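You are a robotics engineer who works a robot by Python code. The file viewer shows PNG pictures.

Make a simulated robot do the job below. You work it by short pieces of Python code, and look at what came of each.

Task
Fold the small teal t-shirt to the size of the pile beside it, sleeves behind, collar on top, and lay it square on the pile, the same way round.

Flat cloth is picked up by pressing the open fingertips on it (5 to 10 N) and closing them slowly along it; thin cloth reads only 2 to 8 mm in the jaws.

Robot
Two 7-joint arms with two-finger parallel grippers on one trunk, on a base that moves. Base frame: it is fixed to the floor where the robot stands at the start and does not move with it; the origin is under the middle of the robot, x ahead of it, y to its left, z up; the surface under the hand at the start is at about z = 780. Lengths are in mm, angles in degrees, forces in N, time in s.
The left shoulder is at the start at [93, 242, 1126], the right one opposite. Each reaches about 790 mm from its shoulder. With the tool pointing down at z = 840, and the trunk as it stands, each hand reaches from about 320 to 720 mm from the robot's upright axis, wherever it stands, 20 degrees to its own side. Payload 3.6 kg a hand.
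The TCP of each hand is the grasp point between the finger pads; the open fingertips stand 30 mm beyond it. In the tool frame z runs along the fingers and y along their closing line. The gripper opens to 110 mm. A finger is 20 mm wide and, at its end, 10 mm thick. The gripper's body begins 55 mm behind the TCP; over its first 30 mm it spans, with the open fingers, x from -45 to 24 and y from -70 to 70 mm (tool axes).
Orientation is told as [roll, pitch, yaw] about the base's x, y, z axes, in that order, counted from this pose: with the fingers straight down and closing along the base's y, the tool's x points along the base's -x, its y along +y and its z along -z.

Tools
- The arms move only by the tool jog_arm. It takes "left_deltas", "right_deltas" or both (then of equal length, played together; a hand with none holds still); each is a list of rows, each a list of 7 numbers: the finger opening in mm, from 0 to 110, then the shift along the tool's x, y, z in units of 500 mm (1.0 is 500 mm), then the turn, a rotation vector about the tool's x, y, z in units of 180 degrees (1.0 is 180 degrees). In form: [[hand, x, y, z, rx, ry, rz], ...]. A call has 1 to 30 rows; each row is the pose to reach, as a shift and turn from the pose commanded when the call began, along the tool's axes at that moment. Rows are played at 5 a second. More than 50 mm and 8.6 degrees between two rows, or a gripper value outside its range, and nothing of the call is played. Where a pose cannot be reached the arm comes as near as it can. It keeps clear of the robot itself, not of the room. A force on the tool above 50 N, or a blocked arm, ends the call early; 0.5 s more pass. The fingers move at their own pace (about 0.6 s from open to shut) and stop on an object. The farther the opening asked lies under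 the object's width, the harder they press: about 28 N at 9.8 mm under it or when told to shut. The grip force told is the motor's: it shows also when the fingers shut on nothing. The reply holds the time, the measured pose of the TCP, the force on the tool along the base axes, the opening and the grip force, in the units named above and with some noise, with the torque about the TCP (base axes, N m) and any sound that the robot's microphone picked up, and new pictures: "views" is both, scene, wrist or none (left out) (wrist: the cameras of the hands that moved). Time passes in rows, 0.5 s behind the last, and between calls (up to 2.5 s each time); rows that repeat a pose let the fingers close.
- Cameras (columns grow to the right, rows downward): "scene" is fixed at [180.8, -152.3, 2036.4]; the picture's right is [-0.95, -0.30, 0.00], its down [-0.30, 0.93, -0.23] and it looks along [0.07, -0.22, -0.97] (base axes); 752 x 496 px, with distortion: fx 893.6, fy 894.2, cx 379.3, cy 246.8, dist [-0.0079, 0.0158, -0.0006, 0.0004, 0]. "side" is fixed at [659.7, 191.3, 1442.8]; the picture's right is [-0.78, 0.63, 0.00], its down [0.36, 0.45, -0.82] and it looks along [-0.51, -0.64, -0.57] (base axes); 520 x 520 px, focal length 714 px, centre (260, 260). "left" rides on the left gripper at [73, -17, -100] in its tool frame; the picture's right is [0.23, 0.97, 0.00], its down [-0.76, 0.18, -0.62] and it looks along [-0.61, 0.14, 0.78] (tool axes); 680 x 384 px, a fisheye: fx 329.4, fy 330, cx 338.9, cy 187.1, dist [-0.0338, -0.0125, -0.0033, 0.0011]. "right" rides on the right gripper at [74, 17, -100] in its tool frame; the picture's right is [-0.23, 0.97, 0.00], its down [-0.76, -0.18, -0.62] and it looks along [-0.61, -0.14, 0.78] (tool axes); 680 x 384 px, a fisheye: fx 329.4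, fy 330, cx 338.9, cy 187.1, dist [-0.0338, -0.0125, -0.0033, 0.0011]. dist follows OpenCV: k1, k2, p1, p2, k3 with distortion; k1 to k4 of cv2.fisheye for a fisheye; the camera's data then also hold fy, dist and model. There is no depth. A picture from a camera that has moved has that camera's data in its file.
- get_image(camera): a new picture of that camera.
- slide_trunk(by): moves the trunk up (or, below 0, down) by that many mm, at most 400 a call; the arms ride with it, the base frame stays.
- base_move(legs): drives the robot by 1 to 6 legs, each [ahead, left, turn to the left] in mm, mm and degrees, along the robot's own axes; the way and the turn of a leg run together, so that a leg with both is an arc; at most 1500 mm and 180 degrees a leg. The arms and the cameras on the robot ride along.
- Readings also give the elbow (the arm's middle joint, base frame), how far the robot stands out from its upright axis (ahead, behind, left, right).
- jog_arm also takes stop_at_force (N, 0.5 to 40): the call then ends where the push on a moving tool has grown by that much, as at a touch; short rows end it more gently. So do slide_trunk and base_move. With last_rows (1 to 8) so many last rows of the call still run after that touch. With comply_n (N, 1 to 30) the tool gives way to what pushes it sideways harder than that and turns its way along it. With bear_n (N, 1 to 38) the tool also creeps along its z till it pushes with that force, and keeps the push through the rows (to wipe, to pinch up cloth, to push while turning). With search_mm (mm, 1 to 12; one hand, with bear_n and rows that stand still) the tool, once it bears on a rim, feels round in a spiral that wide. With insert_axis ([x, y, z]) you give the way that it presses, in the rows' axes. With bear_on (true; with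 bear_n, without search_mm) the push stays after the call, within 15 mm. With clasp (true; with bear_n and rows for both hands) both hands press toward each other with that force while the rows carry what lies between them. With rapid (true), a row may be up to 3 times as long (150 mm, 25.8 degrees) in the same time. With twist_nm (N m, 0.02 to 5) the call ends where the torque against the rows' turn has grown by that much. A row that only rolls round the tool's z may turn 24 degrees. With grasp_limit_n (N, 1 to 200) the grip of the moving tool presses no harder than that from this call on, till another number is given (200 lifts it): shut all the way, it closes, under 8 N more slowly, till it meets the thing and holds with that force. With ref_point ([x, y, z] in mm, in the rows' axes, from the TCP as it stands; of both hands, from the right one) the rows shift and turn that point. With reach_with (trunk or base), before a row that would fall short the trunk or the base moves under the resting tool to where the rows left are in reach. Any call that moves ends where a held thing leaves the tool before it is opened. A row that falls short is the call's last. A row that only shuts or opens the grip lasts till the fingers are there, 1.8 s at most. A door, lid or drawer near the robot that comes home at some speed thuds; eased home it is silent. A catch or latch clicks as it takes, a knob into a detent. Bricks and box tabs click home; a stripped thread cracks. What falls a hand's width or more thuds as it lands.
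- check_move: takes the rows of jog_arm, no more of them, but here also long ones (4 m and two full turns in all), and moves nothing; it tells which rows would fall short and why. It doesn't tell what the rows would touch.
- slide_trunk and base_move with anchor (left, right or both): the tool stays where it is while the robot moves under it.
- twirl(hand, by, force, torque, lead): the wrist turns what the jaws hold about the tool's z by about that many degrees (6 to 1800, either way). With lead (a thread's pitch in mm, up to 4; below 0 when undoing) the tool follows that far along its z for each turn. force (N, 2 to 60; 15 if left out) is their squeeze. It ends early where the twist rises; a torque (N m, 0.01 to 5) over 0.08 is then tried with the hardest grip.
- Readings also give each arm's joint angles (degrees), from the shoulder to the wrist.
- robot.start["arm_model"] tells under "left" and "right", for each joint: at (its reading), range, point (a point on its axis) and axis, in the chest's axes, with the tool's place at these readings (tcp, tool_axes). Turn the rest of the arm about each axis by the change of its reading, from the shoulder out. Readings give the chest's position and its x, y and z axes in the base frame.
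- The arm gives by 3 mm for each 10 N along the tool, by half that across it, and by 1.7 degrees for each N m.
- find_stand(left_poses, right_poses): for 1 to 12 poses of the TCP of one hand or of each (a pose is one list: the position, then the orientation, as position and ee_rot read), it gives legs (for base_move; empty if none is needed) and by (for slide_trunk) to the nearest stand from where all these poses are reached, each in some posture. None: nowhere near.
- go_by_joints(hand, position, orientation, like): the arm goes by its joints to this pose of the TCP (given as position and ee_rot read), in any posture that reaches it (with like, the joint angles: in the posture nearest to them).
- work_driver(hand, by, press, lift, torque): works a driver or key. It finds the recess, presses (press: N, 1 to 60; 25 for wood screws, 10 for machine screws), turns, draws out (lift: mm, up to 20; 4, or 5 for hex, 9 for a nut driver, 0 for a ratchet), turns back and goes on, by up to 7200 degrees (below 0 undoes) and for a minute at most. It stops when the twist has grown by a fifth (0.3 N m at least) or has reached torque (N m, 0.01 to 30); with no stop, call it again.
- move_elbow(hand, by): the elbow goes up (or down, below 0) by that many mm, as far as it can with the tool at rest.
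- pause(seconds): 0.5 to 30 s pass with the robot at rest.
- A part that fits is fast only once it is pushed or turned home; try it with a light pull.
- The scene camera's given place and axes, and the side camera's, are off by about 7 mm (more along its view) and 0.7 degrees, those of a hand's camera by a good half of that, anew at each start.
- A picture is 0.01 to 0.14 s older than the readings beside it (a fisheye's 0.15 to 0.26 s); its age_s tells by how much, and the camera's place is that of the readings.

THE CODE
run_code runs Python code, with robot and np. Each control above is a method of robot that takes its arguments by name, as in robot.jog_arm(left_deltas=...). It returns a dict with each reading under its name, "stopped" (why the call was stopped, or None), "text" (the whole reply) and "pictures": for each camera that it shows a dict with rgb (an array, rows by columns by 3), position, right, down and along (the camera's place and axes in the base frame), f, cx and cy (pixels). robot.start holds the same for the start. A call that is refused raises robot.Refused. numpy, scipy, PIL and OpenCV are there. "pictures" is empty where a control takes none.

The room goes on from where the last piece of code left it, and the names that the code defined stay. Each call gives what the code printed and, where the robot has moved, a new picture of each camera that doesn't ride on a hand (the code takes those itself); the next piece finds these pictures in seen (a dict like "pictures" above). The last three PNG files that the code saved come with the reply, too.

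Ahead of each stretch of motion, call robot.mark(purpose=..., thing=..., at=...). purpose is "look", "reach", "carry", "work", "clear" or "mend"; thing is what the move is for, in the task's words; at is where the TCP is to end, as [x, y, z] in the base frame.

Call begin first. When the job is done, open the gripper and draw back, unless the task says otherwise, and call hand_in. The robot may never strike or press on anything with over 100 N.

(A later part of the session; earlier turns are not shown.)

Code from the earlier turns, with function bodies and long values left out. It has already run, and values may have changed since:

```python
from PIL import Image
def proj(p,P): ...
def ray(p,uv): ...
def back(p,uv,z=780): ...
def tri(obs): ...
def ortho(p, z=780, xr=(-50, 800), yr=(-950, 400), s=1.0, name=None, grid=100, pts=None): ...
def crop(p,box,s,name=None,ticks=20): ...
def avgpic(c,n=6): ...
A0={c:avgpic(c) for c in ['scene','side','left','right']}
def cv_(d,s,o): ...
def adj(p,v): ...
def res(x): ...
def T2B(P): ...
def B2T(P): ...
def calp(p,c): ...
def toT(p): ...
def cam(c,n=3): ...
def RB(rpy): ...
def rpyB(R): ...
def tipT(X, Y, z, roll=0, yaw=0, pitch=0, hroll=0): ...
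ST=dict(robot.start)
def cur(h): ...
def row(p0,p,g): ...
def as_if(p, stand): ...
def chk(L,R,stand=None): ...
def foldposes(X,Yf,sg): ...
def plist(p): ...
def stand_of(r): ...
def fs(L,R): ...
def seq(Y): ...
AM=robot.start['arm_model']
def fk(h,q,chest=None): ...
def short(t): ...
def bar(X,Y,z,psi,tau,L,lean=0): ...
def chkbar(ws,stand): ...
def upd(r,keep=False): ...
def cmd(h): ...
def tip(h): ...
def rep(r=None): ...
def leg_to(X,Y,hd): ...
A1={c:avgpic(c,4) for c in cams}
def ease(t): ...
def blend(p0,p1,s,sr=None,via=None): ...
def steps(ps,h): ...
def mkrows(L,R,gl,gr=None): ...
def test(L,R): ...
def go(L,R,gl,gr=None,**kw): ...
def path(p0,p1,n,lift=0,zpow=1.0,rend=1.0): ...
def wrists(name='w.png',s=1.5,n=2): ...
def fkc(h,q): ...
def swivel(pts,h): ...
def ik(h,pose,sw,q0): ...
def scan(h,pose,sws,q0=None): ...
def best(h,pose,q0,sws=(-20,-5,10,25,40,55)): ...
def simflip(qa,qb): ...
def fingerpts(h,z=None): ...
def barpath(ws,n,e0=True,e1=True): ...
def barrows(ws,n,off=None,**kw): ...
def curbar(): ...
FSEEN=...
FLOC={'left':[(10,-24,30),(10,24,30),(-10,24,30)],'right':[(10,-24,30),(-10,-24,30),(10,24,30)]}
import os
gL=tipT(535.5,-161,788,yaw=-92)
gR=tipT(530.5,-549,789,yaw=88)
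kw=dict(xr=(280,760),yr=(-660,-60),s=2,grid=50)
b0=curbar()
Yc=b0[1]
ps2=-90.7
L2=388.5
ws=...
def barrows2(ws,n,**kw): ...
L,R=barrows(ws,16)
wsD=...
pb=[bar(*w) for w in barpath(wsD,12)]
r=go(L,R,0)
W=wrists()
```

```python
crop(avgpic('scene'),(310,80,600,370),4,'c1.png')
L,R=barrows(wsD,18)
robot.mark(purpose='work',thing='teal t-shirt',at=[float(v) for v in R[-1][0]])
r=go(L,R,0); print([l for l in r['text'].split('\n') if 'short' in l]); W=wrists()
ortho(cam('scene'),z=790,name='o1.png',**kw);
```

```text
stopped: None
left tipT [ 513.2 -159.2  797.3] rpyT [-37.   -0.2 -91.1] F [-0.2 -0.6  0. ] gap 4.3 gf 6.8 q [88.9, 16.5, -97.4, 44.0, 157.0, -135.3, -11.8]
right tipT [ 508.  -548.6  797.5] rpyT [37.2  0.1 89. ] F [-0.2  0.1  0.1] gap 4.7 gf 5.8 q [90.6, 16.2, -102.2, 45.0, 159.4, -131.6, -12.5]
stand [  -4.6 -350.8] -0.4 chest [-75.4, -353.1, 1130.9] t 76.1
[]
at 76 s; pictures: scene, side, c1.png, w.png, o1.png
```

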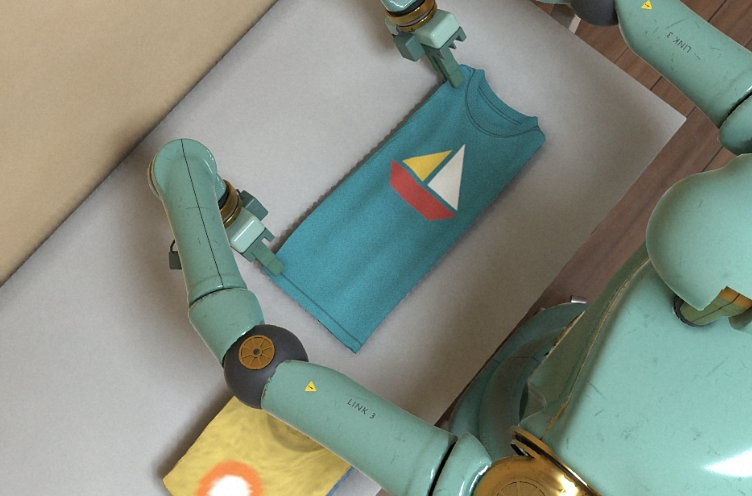

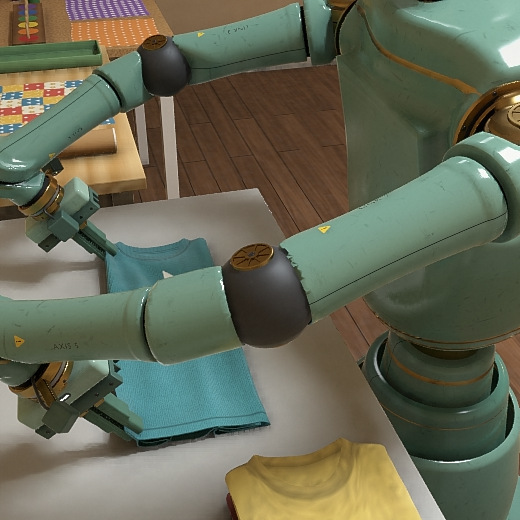

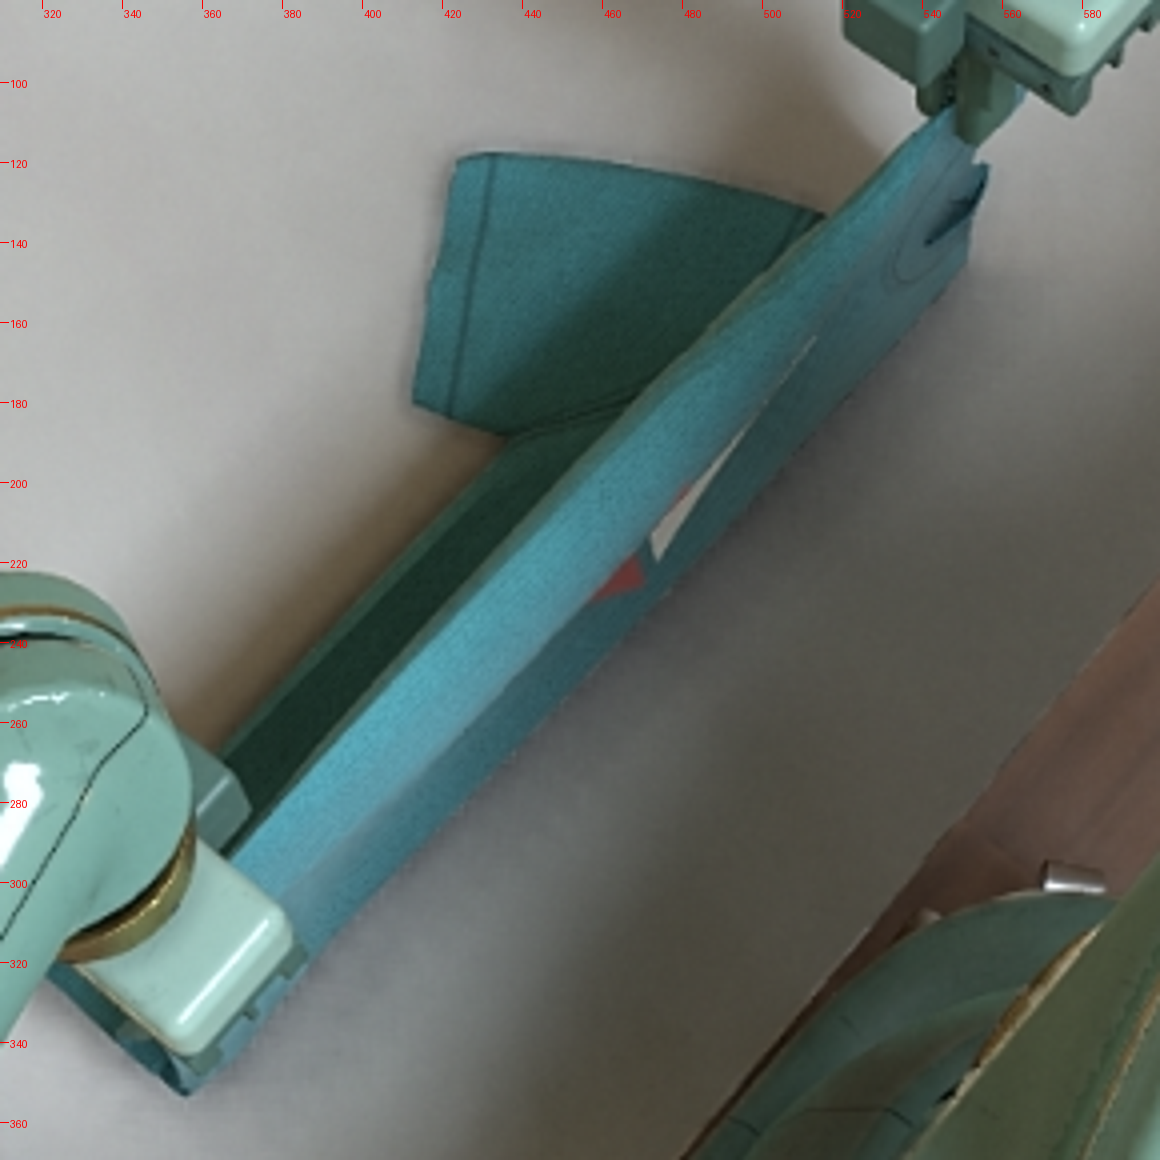

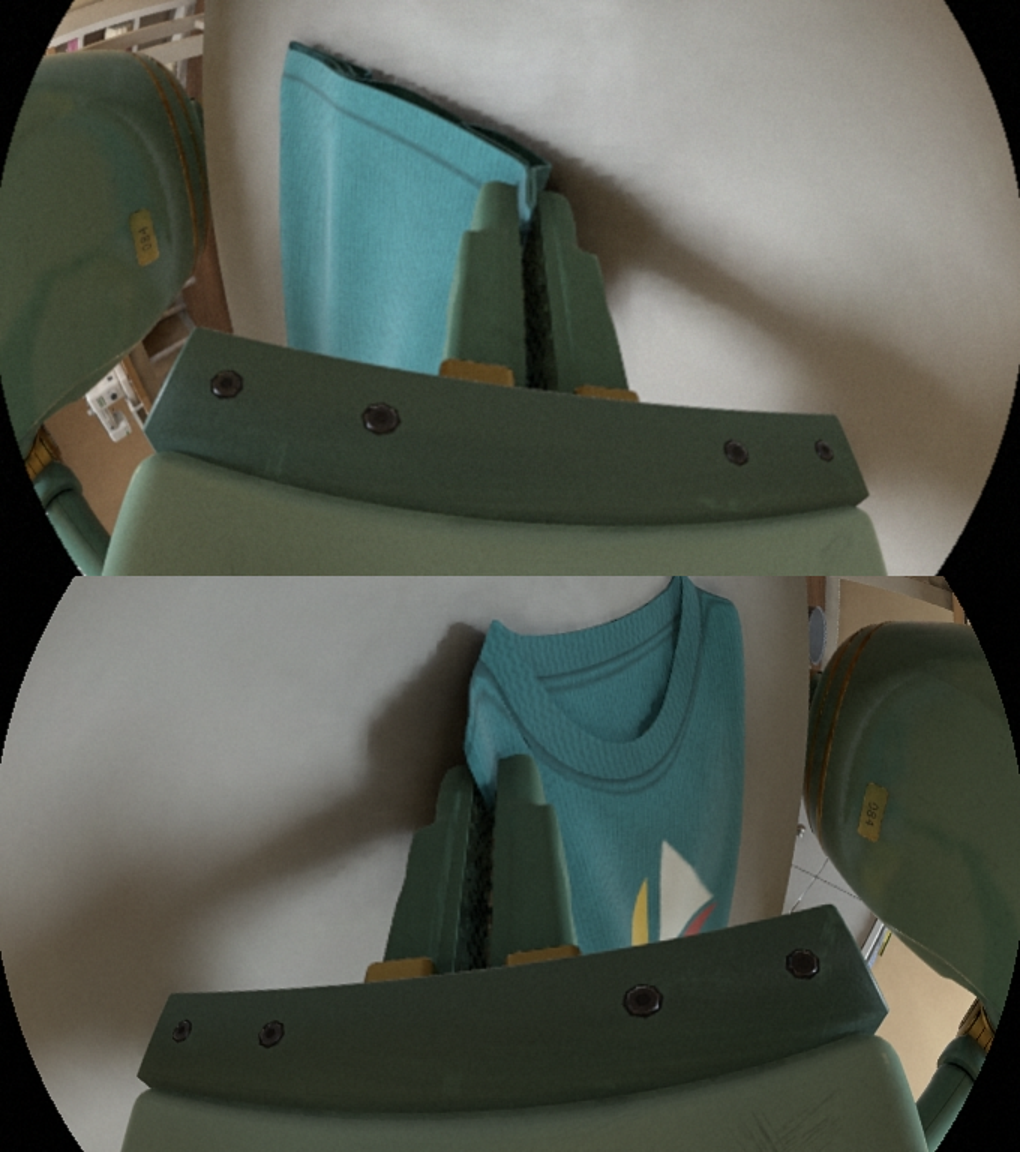

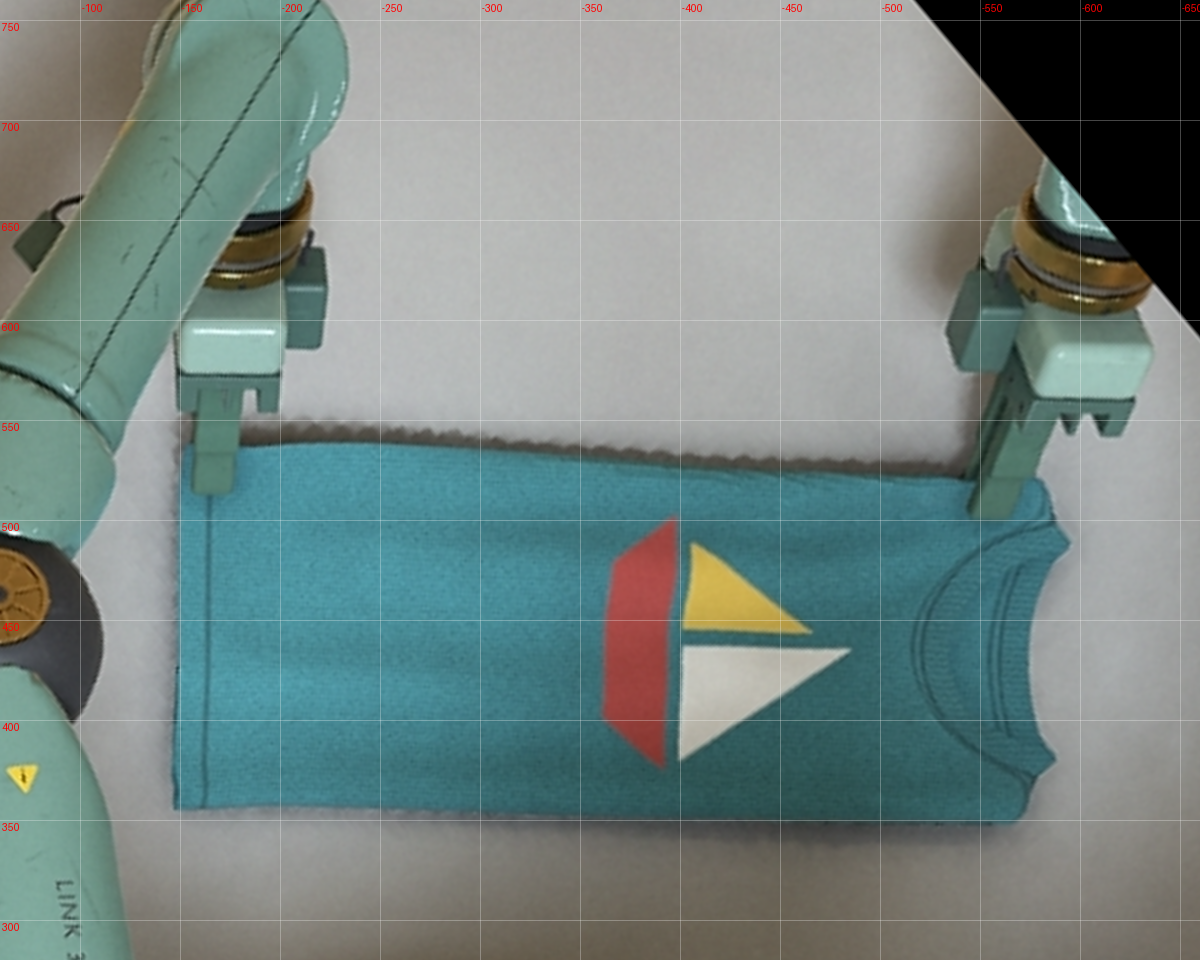

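```python
import time
def hb(X,Y,z,tau,L,near,psi=0):
    # half-fold grip: one hand on the near edge (camera to the robot), one on the far edge (camera to the wall)
    l,r_=bar(X,Y,z,psi,tau,L,0)
    return (l,r_) if near=='left' else (r_,l)
def dense(p0,p1,n): return [blend(p0,p1,(i+1)/n) for i in range(n)]
def chk2(ws,near,stand,dz=0):
    ps=[hb(X,Y,z-dz,t,155,near) for X,Y,z,t in ws]
    f=(lambda p:p) if stand is None else (lambda p:as_if(p,stand))
    L=[f(p[0]) for p in ps]; R=[f(p[1]) for p in ps]
    x,y,hd=ST['robot x, y, heading']; me=B2T([x,y,0])
    Ln=tipT(me[0]+520,me[1]+190,900,yaw=-90); Rn=tipT(me[0]+520,me[1]-190,900,yaw=90)
    t=chk([Ln]+L,[Rn]+R)
    return short(t)
t0=time.time()
pick=[(441,-364,860,0),(441,-364,785,0),(450,-364,900,0),(460,-364,1000,-5),(470,-364,1058,-10)]
for near in('left','right'): print(near,'near, pick:',chk2(pick,near,None))
place=[(347,-85,1050,-15),(347,-30,1000,-22),(347,30,945,-28),(347,90,890,-33),(347,130,860,-35),(347,140,900,-25)]
for near,stands in(('left',[(-110,60,0),(-110,120,0),(-100,0,15),(-100,60,15),(-80,-20,30),(-130,30,15)]),('right',[(-110,130,0),(-110,200,0),(-110,250,-20),(-130,200,-10)])):
    for s in stands: print(near,s,chk2(place,near,s))
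print(time.time()-t0)
```

```text
left near, pick: every row is in reach
right near, pick: every row is in reach
left (-110, 60, 0) right hand would fall short: row 5, 6, 7 (row 5: joint 2 at its end ; short by 8.0 mm and 1.0 degrees; no clear posture reaches the last pose from here; it does with the base 100.0 mm ahead and 0.0 to the left; it does with the tool turned by [6.0, -13.0, 4.0] degrees about the base axes)
left (-110, 120, 0) every row is in reach
left (-100, 0, 15) right hand would fall short: row 6 (row 6: joint 2 at its end ; short by 8.0 mm and 0.0 degrees; another posture of the arm reaches the last pose)
left (-100, 60, 15) every row is in reach
left (-80, -20, 30) every row is in reach
left (-130, 30, 15) every row is in reach
right (-110, 130, 0) left hand would fall short: row 2 (row 2: joint 2 at its end ; short by 28.0 mm and 6.0 degrees; another posture of the arm reaches the last pose)
right (-110, 200, 0) left hand would fall short: row 2, 3 (row 2: joint 2 at its end ; short by 102.0 mm and 19.0 degrees; another posture of the arm reaches the last pose)
right (-110, 250, -20) left hand would fall short: row 2 (row 2: joint 2 at its end ; short by 15.0 mm and 3.0 degrees; another posture of the arm reaches the last pose)
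right (-130, 200, -10) left hand would fall short: row 2 (row 2: joint 2 at its end ; short by 43.0 mm and 8.0 degrees; another posture of the arm reaches the last pose)
1.9593298435211182
at 76 s; pictures: scene, side
```

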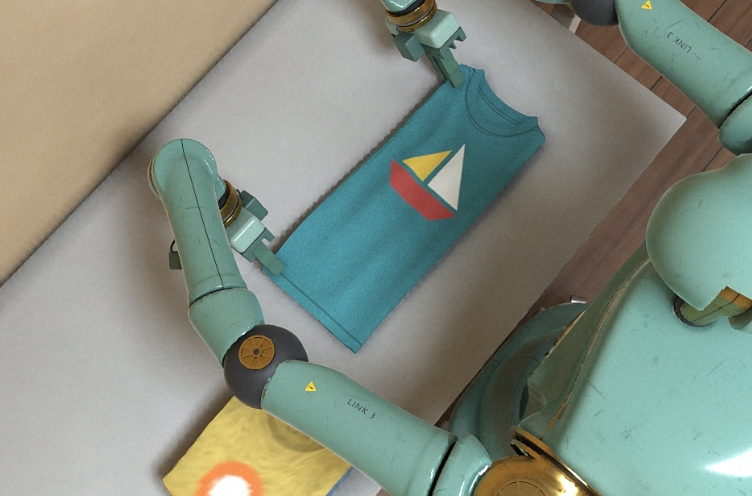

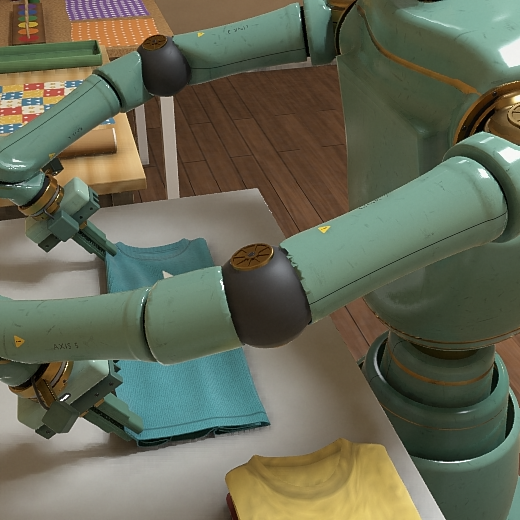

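```python
def segd(a,b,c,d):
    t=np.linspace(0,1,12)[:,None]; P=a+(b-a)*t; Q=c+(d-c)*t
    return np.min(np.linalg.norm(P[:,None]-Q[None],axis=2))
def evalstand(ws,stand,sw=(5,15)):
    out=[]; q={'left':np.array([110,10,-100,90,115,-90,100.]),'right':np.array([110,20,-100,70,125,-100,-70.])}
    for X,Y,z,t in ws:
        ps=hb(X,Y,z,t,155,'left'); pp={}; m=[]
        for h,p,s in(('left',ps[0],sw[0]),('right',ps[1],sw[1])):
            if stand is not None: p=as_if(p,stand)
            q[h],e=ik(h,p,s,q[h]); rg=np.array(AM[h]['range']); mg=np.minimum(q[h]-rg[:,0],rg[:,1]-q[h]); m.append((round(mg.min()) if e<2 else -99,int(mg.argmin())+1)); pp[h]=fkc(h,q[h])[2]
        out.append((m,round(segd(pp['left'][3],pp['left'][5],pp['right'][3],pp['right'][5]))))
    return out
print('pick',evalstand(pick,None))
for s in [(-110,120,0),(-100,60,15),(-80,60,15),(-80,100,10),(-80,-20,30),(-70,20,25),(-60,40,25),(-60,0,30)]: print(s,evalstand(place,s))
crop(A0['left'],(400,0,680,260),4,'c1.png')
p=toT(calp(A0['left'],'left'))
for uv in [(645,195),(572,30),(548,108),(678,128),(490,0)]: print(uv,[np.round(back(p,uv,z)[0]).tolist() for z in (0,400,780,900)])
```

```text
pick [([(30, 4), (32, 2)], 142), ([(33, 2), (30, 2)], 142), ([(31, 4), (32, 2)], 139), ([(26, 5), (20, 5)], 133), ([(20, 5), (10, 5)], 126)]
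(-110, 120, 0) [([(9, 2), (13, 5)], 121), ([(25, 2), (16, 5)], 133), ([(27, 4), (20, 5)], 138), ([(19, 4), (12, 2)], 136), ([(16, 4), (-1, 2)], 126), ([(16, 4), (7, 2)], 133)]
(-100, 60, 15) [([(2, 2), (8, 5)], 141), ([(18, 2), (11, 5)], 149), ([(33, 2), (13, 5)], 152), ([(26, 4), (17, 5)], 151), ([(25, 4), (16, 2)], 147), ([(24, 4), (20, 5)], 149)]
(-80, 60, 15) [([(3, 2), (7, 5)], 144), ([(18, 2), (9, 5)], 151), ([(28, 4), (12, 5)], 153), ([(22, 4), (15, 5)], 153), ([(21, 4), (17, 2)], 151), ([(20, 4), (19, 5)], 152)]
(-80, 100, 10) [([(1, 2), (9, 5)], 138), ([(17, 2), (12, 5)], 148), ([(29, 4), (14, 5)], 151), ([(20, 4), (17, 5)], 151), ([(18, 4), (17, 2)], 150), ([(18, 4), (21, 5)], 151)]
(-80, -20, 30) [([(1, 2), (3, 5)], 153), ([(16, 2), (5, 5)], 155), ([(30, 2), (8, 5)], 155), ([(34, 4), (11, 5)], 155), ([(36, 4), (13, 5)], 154), ([(33, 4), (16, 5)], 155)]
(-70, 20, 25) [([(0, 2), (3, 5)], 151), ([(15, 2), (6, 5)], 155), ([(29, 2), (10, 5)], 155), ([(28, 4), (12, 5)], 155), ([(28, 4), (14, 5)], 155), ([(26, 4), (17, 5)], 155)]
(-60, 40, 25) [([(-4, 2), (3, 5)], 151), ([(12, 2), (6, 5)], 155), ([(26, 2), (10, 5)], 155), ([(26, 4), (13, 5)], 155), ([(26, 4), (14, 5)], 155), ([(24, 4), (18, 5)], 155)]
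(-60, 0, 30) [([(-1, 2), (1, 5)], 154), ([(13, 2), (5, 5)], 155), ([(28, 2), (8, 5)], 155), ([(30, 4), (11, 5)], 155), ([(31, 4), (13, 5)], 155), ([(29, 4), (16, 5)], 155)]
(645, 195) [[-265.0, 2613.0, 0.0], [-89.0, 1778.0, 400.0], [79.0, 984.0, 780.0], [131.0, 734.0, 900.0]]
(572, 30) [[-257.0, 953.0, 0.0], [-83.0, 662.0, 400.0], [81.0, 385.0, 780.0], [134.0, 298.0, 900.0]]
(548, 108) [[100.0, 1156.0, 0.0], [156.0, 798.0, 400.0], [210.0, 458.0, 780.0], [227.0, 351.0, 900.0]]
(678, 128) [[-839.0, 2331.0, 0.0], [-474.0, 1589.0, 400.0], [-129.0, 883.0, 780.0], [-19.0, 660.0, 900.0]]
(490, 0) [[-21.0, 570.0, 0.0], [76.0, 404.0, 400.0], [167.0, 247.0, 780.0], [196.0, 197.0, 900.0]]
at 76 s; pictures: c1.png
```

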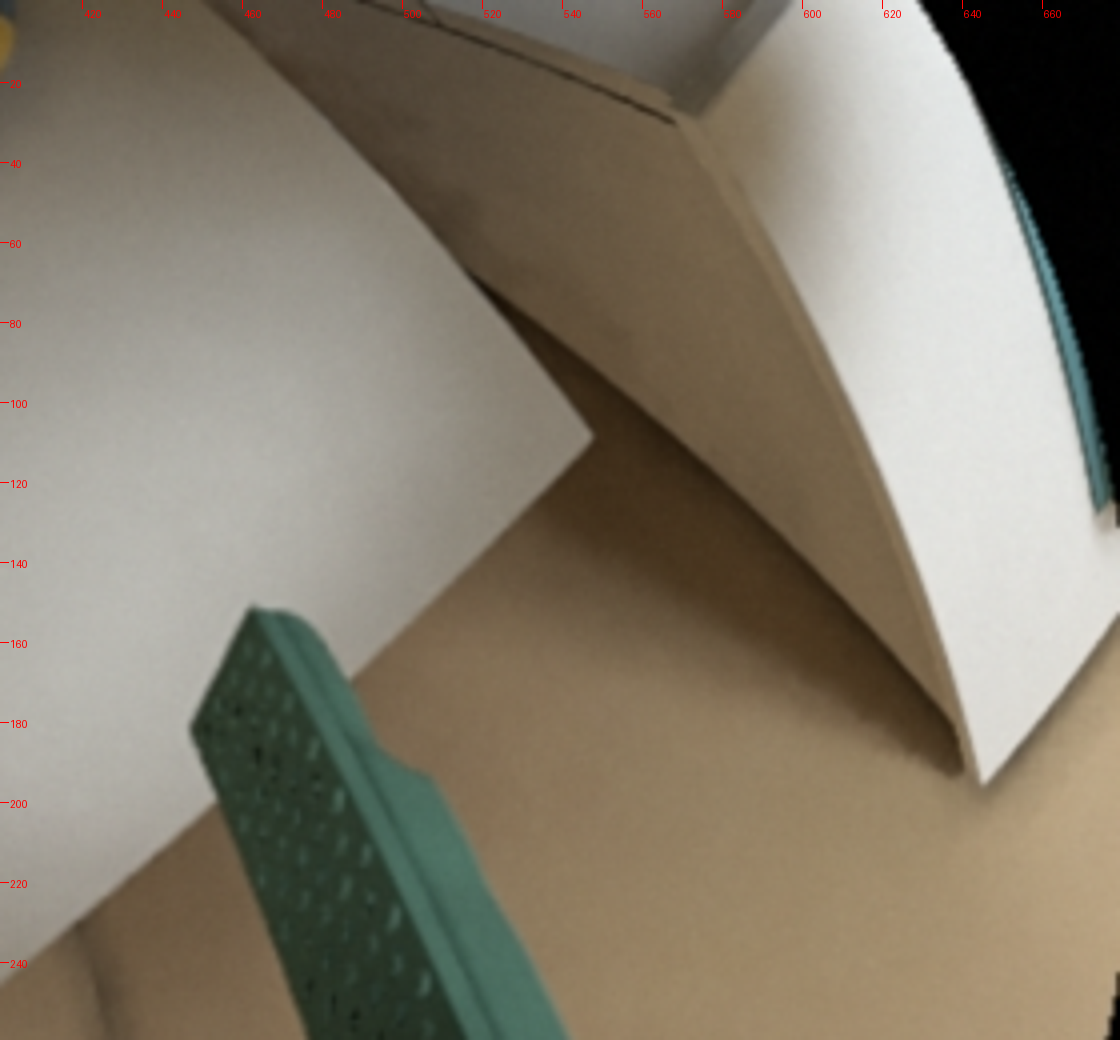

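```python
b0=curbar(); X0_,Yc=b0[0],b0[1]
seqw=[(0,798,-37),(0.5,801,-37),(2,807,-36),(5,818,-33),(7,834,-28),(6,852,-22)]
ps=[bar(X0_+x,Yc,z,b0[3],t,b0[5],0) for x,z,t in seqw]
eL=tipT(440,-205,893,yaw=-58); eR=tipT(512,-505,893,yaw=118)
def cont(p0,p1,n):
    return [blend(p0,p1,np.sin(np.pi/2*(i+1)/n),(i+1)/n) for i in range(n)]
L=[p[0] for p in ps]+cont(ps[-1][0],eL,6); R=[p[1] for p in ps]+cont(ps[-1][1],eR,6)
for i in range(6,12):
    for P_ in (L,R): P_[i]=(P_[i][0]+np.array([0,0,8*np.sin(np.pi*(i-5)/6)]),P_[i][1])
test(L,R)
gs=[16,32,48,52,56,60]+[60]*6
robot.mark(purpose='clear',thing='teal t-shirt',at=[float(v) for v in R[-1][0]])
r=go(L,R,gs); print([l for l in r['text'].split('\n') if 'short' in l]); W=wrists()
ortho(cam('scene'),z=792,name='o1.png',**kw)
Image.fromarray(np.vstack([A1['left']['rgb'],A1['right']['rgb']])).resize((1020,1152),Image.BICUBIC).save('c1.png')
```

```text
left 12 max step [30.3  6.5]
right 12 max step [19.7  6. ]
every row is in reach
stopped: None
left tipT [ 439.1 -205.1  890.6] rpyT [ -0.3  -0.2 -57.9] F [ 0.1 -1.   0. ] gap 60.1 gf 0.1 q [105.7, 41.0, -97.9, 117.6, 121.7, -100.8, 50.0]
right tipT [ 511.  -504.7  890.5] rpyT [  0.4  -0.2 118.1] F [-0.3 -0.  -0.2] gap 59.5 gf 0.0 q [97.7, 34.4, -87.7, 98.7, 123.0, -110.6, -18.5]
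stand [  -4.6 -350.8] -0.4 chest [-75.3, -352.9, 1130.9] t 78.9
[]
at 79 s; pictures: scene, side, w.png, o1.png, c1.png
```

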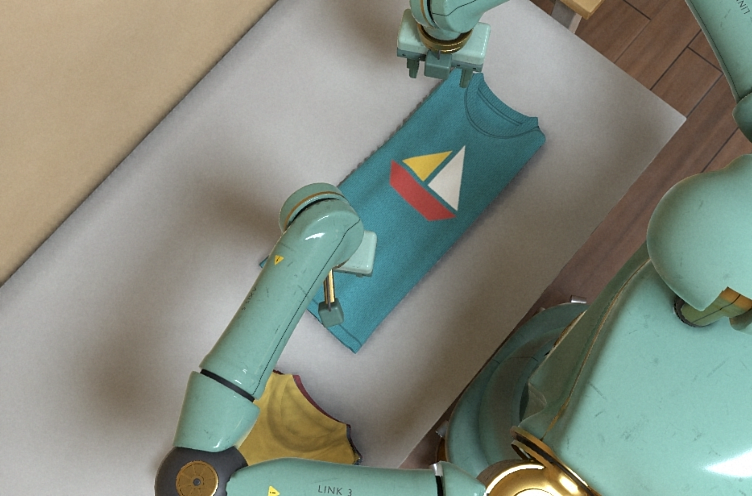

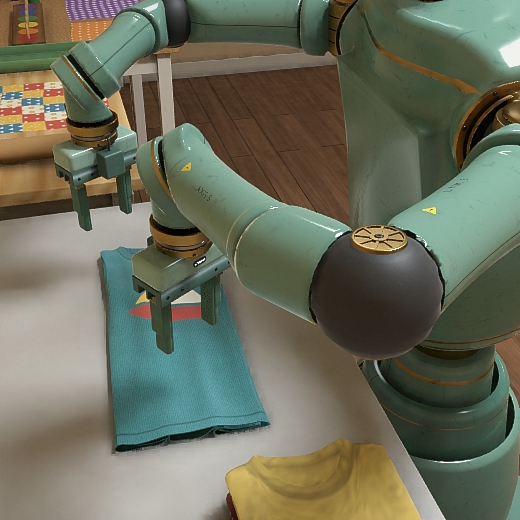

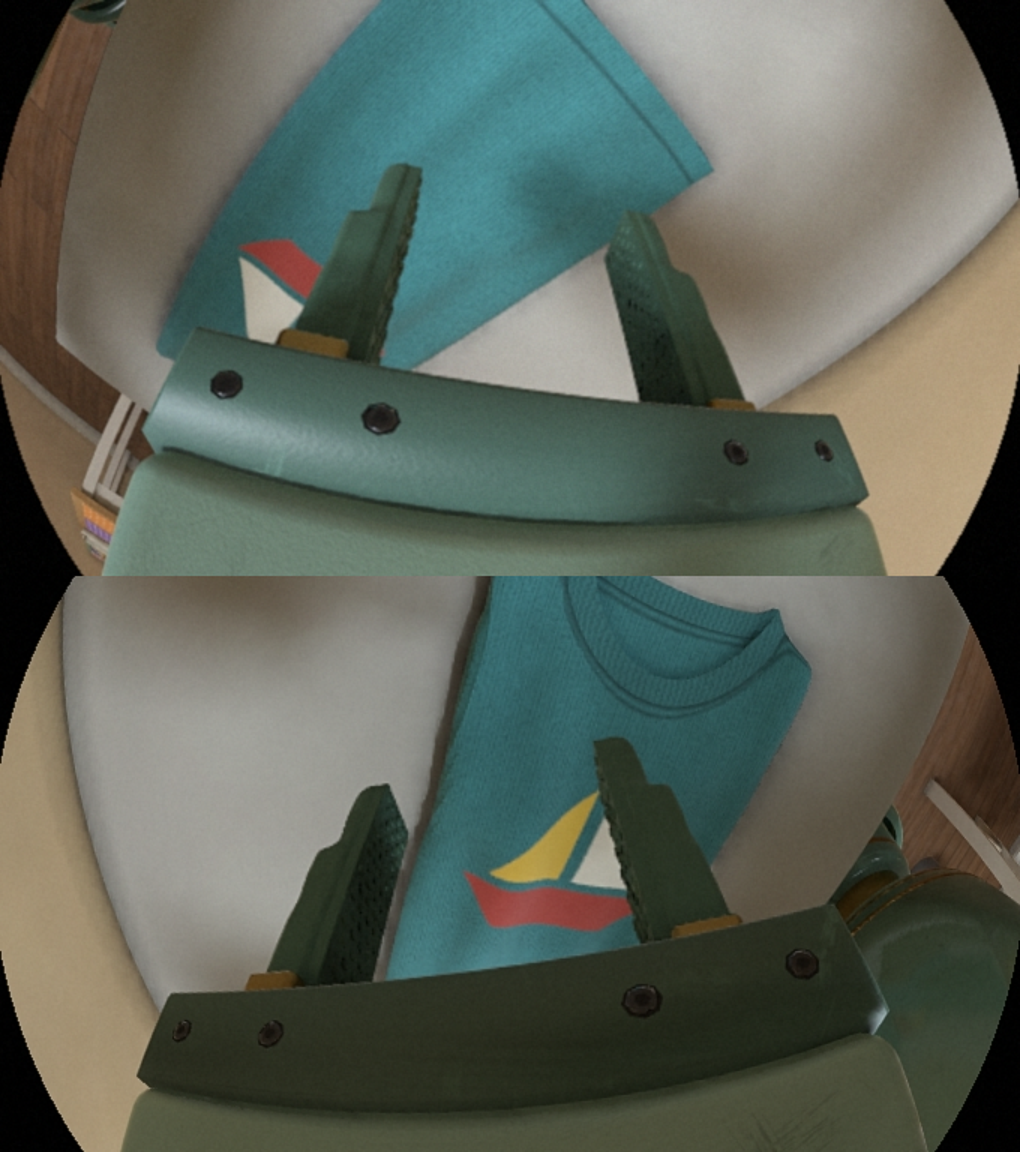

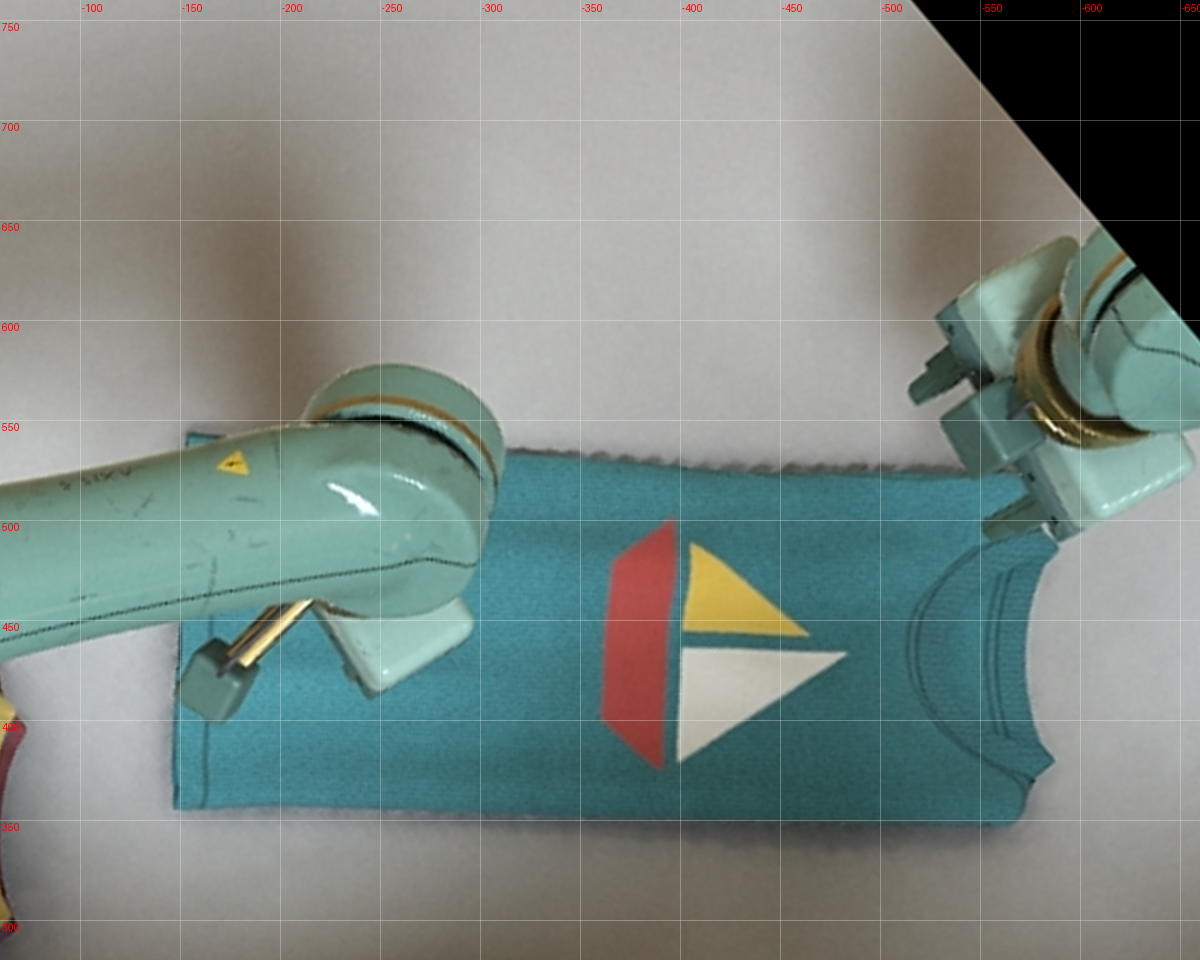

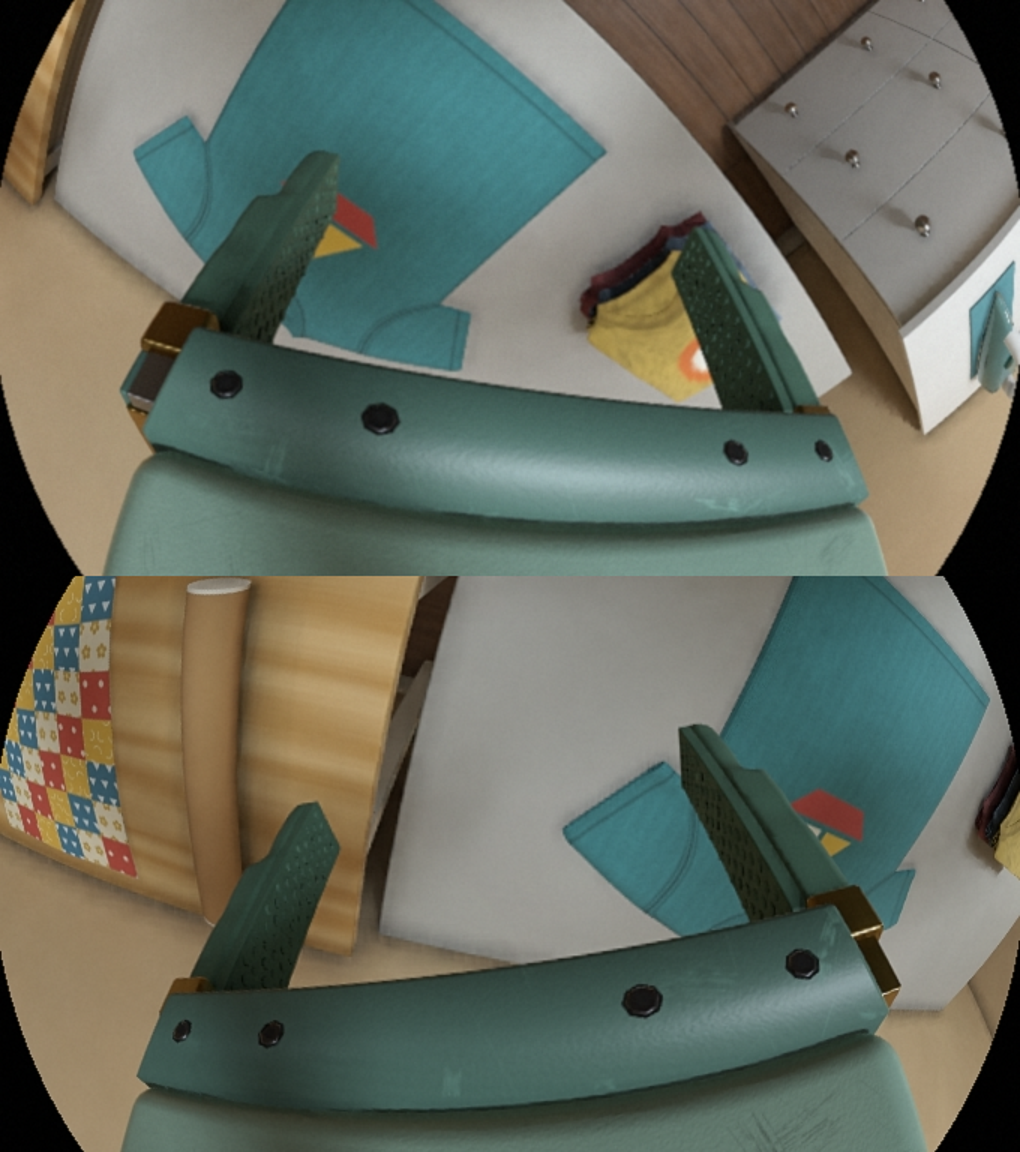

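```python
pa=toT(calp(A0['left'],'left')); pb_=toT(calp(A1['left'],'left'))
print('top front corner',tri([(pa,(573,29)),(pb_,(902/1.5,331/1.5))]))
print('top back corner',tri([(pa,(645,196)),(pb_,(923/1.5,433/1.5))]))
print('mat corner',tri([(pa,(674,127)),(pb_,(971/1.5,380/1.5))]))
print('foot',np.round(back(pb_,(733/1.5,125/1.5),0)),np.round(back(pb_,(873/1.5,0),0)))
print('mat',np.round(back(pb_,[(971/1.5,380/1.5),(971/1.5,308/1.5),(1014/1.5,262/1.5),(995/1.5,395/1.5),(995/1.5,292/1.5)],850)))
crop(A1['left'],(560,100,680,320),5,'c1.png')
def evalstand(ws,stand,sw=(5,15),dz=0):
    out=[]; q={'left':np.array([110,10,-100,90,115,-90,100.]),'right':np.array([110,20,-100,70,125,-100,-70.])}
    for X,Y,z,t in ws:
        ps=hb(X,Y,z-dz,t,155,'left'); m=[]
        for h,p,s in(('left',ps[0],sw[0]),('right',ps[1],sw[1])):
            if stand is not None: p=as_if(p,stand)
            q[h],e=ik(h,p,s,q[h]); rg=np.array(AM[h]['range']); mg=np.minimum(q[h]-rg[:,0],rg[:,1]-q[h]); m.append('%d(j%d)'%(round(mg.min()) if e<2 else -99,int(mg.argmin())+1))
        out.append('/'.join(m))
    return '  '.join(out)
place=[(347,-85,1050,-20),(347,-30,1000,-26),(347,30,945,-30),(347,90,890,-33),(347,130,860,-35),(347,140,900,-25)]
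for dz in(0,80):
    for s in [(-80,-20,30),(-90,-30,25),(-70,-40,35),(-100,-30,30),(-90,-20,20)]: print(dz,s,evalstand(place,s,(-5,15),dz),'|',chk2(place,'left',s,dz)[:110])
```

```text
top front corner (array([105.72410245, 341.5131821 , 839.14955205]), [array([-0.6,  0.3]), array([ 0.4, -0. ])])
top back corner (array([114.07082915, 833.90800231, 852.40668206]), [array([-0.8,  0.1]), array([0.6, 0.1])])
mat corner (array([-30.08806328, 694.09964403, 870.90344619]), [array([0.1, 0. ]), array([-0.,  0.])])
foot [[ 94. 377.   0.]] [[-566.  369.    0.]]
mat [[ -45.  758.  850.]
 [ -46.  438.  850.]
 [-186.  444.  850.]
 [-159. 1051.  850.]
 [-120.  469.  850.]]
0 (-80, -20, 30) 3(j2)/-2(j5)  17(j2)/1(j5)  31(j2)/6(j5)  34(j4)/11(j5)  36(j4)/13(j5)  33(j4)/16(j5) | every row is in reach
0 (-90, -30, 25) 10(j2)/-1(j5)  24(j2)/1(j5)  32(j4)/6(j5)  31(j4)/12(j5)  33(j4)/13(j2)  30(j4)/17(j5) | every row is in reach
0 (-70, -40, 35) 2(j2)/-4(j5)  16(j2)/0(j5)  28(j2)/5(j5)  37(j4)/10(j5)  39(j4)/12(j5)  37(j4)/16(j5) | every row is in reach
0 (-100, -30, 30) 3(j2)/-1(j5)  18(j2)/2(j5)  30(j2)/7(j5)  39(j4)/12(j5)  41(j4)/14(j5)  38(j4)/17(j5) | every row is in reach
0 (-90, -20, 20) 14(j2)/0(j5)  28(j2)/2(j5)  28(j4)/7(j5)  26(j4)/13(j5)  27(j4)/4(j2)  25(j4)/14(j2) | every row is in reach
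80 (-80, -20, 30) 4(j2)/16(j5)  18(j2)/18(j5)  31(j2)/22(j5)  39(j4)/25(j5)  42(j4)/23(j2)  37(j4)/28(j5) | every row is in reach
80 (-90, -30, 25) 11(j2)/16(j5)  25(j2)/18(j5)  34(j4)/21(j5)  36(j4)/23(j2)  39(j4)/7(j2)  34(j4)/19(j2) | every row is in reach
80 (-70, -40, 35) 3(j2)/14(j5)  17(j2)/17(j5)  29(j2)/21(j5)  38(j2)/24(j5)  44(j2)/25(j5)  40(j4)/27(j5) | every row is in reach
80 (-100, -30, 30) 5(j2)/16(j5)  19(j2)/18(j5)  31(j2)/22(j5)  40(j2)/25(j5)  45(j2)/19(j2)  42(j4)/28(j5) | every row is in reach
80 (-90, -20, 20) 15(j2)/16(j5)  29(j2)/18(j5)  29(j4)/22(j5)  31(j4)/16(j2)  34(j4)/-99(j2)  29(j4)/-99(j2) | right hand would fall short: row 6 (row 6: joint 2 at its end ; short by 7.0 mm and 0.0 degrees; another postu
at 79 s; pictures: scene, side, c1.png
```

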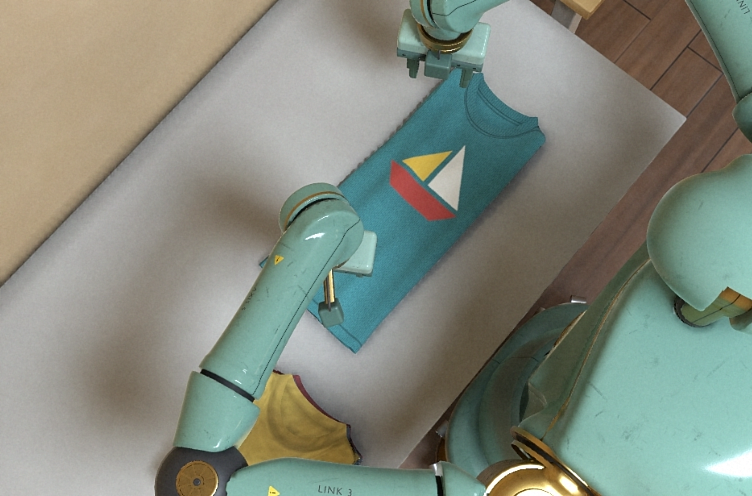

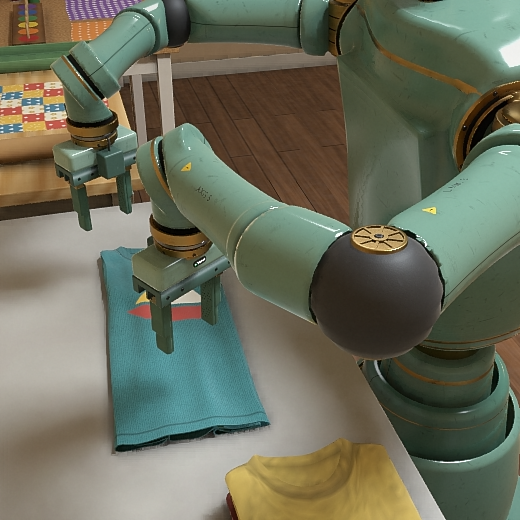

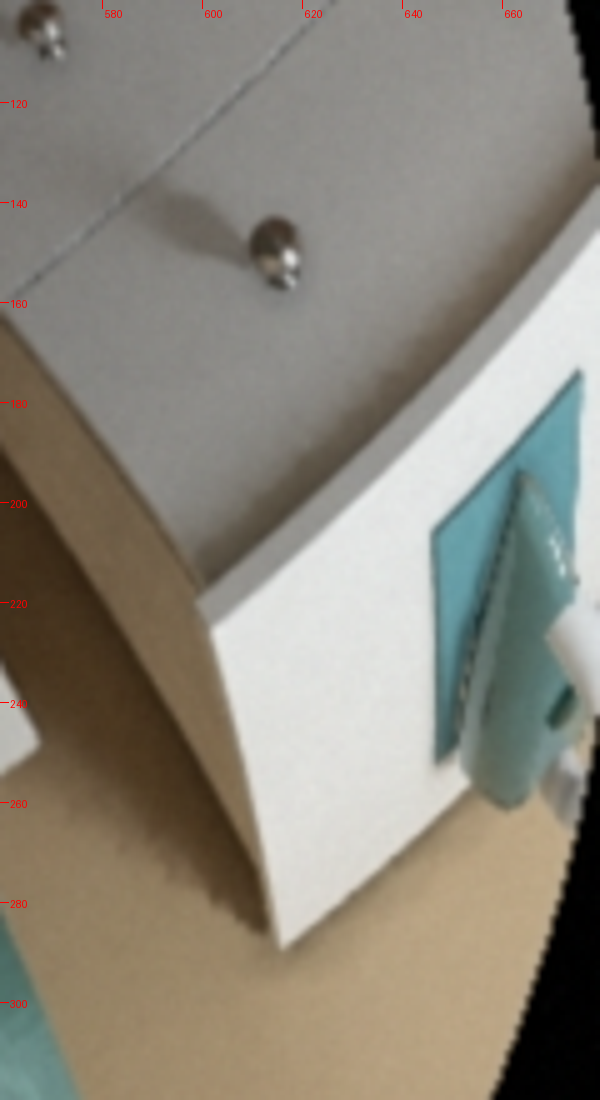

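```python
ps_=cam('scene'); x,y,hd=ST['robot x, y, heading']; me=B2T([x,y,0])
circ=[(me[0]+rr*np.cos(a),me[1]+rr*np.sin(a)) for rr in(300,) for a in np.radians(np.arange(-120,121,10))]
ortho(ps_,z=150,xr=(-200,400),yr=(-750,50),s=1.2,name='o2.png',pts=circ)
gL=tipT(365,-363,812,yaw=-1.3); gR=tipT(516,-366.5,812,yaw=178.7)
L=path(cmd('left'),gL,11,zpow=1.6); R=path(cmd('right'),gR,11,zpow=1.6); test(L,R)
robot.mark(purpose='reach',thing='teal t-shirt',at=[float(v) for v in gR[0]])
r=go(L,R,60); print([l for l in r['text'].split('\n') if 'short' in l]); W=wrists()
a=ortho(toT(W['left']),z=795,xr=(320,440),yr=(-620,-120),s=2.4,grid=20,pts=fingerpts('left'));b=ortho(toT(W['right']),z=795,xr=(440,560),yr=(-620,-120),s=2.4,grid=20,pts=fingerpts('right'))
Image.fromarray(np.vstack([np.array(b),np.array(a)])).save('o3.png')
```

```text
left 11 max step [26.2  5.8]
right 11 max step [22.2  6.2]
every row is in reach
stopped: None
left tipT [ 363.9 -362.2  809.2] rpyT [-0.2  0.1 -1.4] F [-0.1 -0.5  0.1] gap 60.1 gf 0.1 q [103.2, 9.4, -109.7, 112.6, 108.2, -84.6, 127.3]
right tipT [ 514.7 -367.   807.7] rpyT [  0.   -0.4 178.9] F [-0.2  0.  -0.1] gap 59.5 gf 0.0 q [83.0, 10.2, -81.6, 80.6, 107.9, -112.0, -73.9]
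stand [  -4.6 -350.8] -0.4 chest [-75.0, -353.3, 1129.8] t 81.6
[]
at 82 s; pictures: scene, side, o2.png, w.png, o3.png
```

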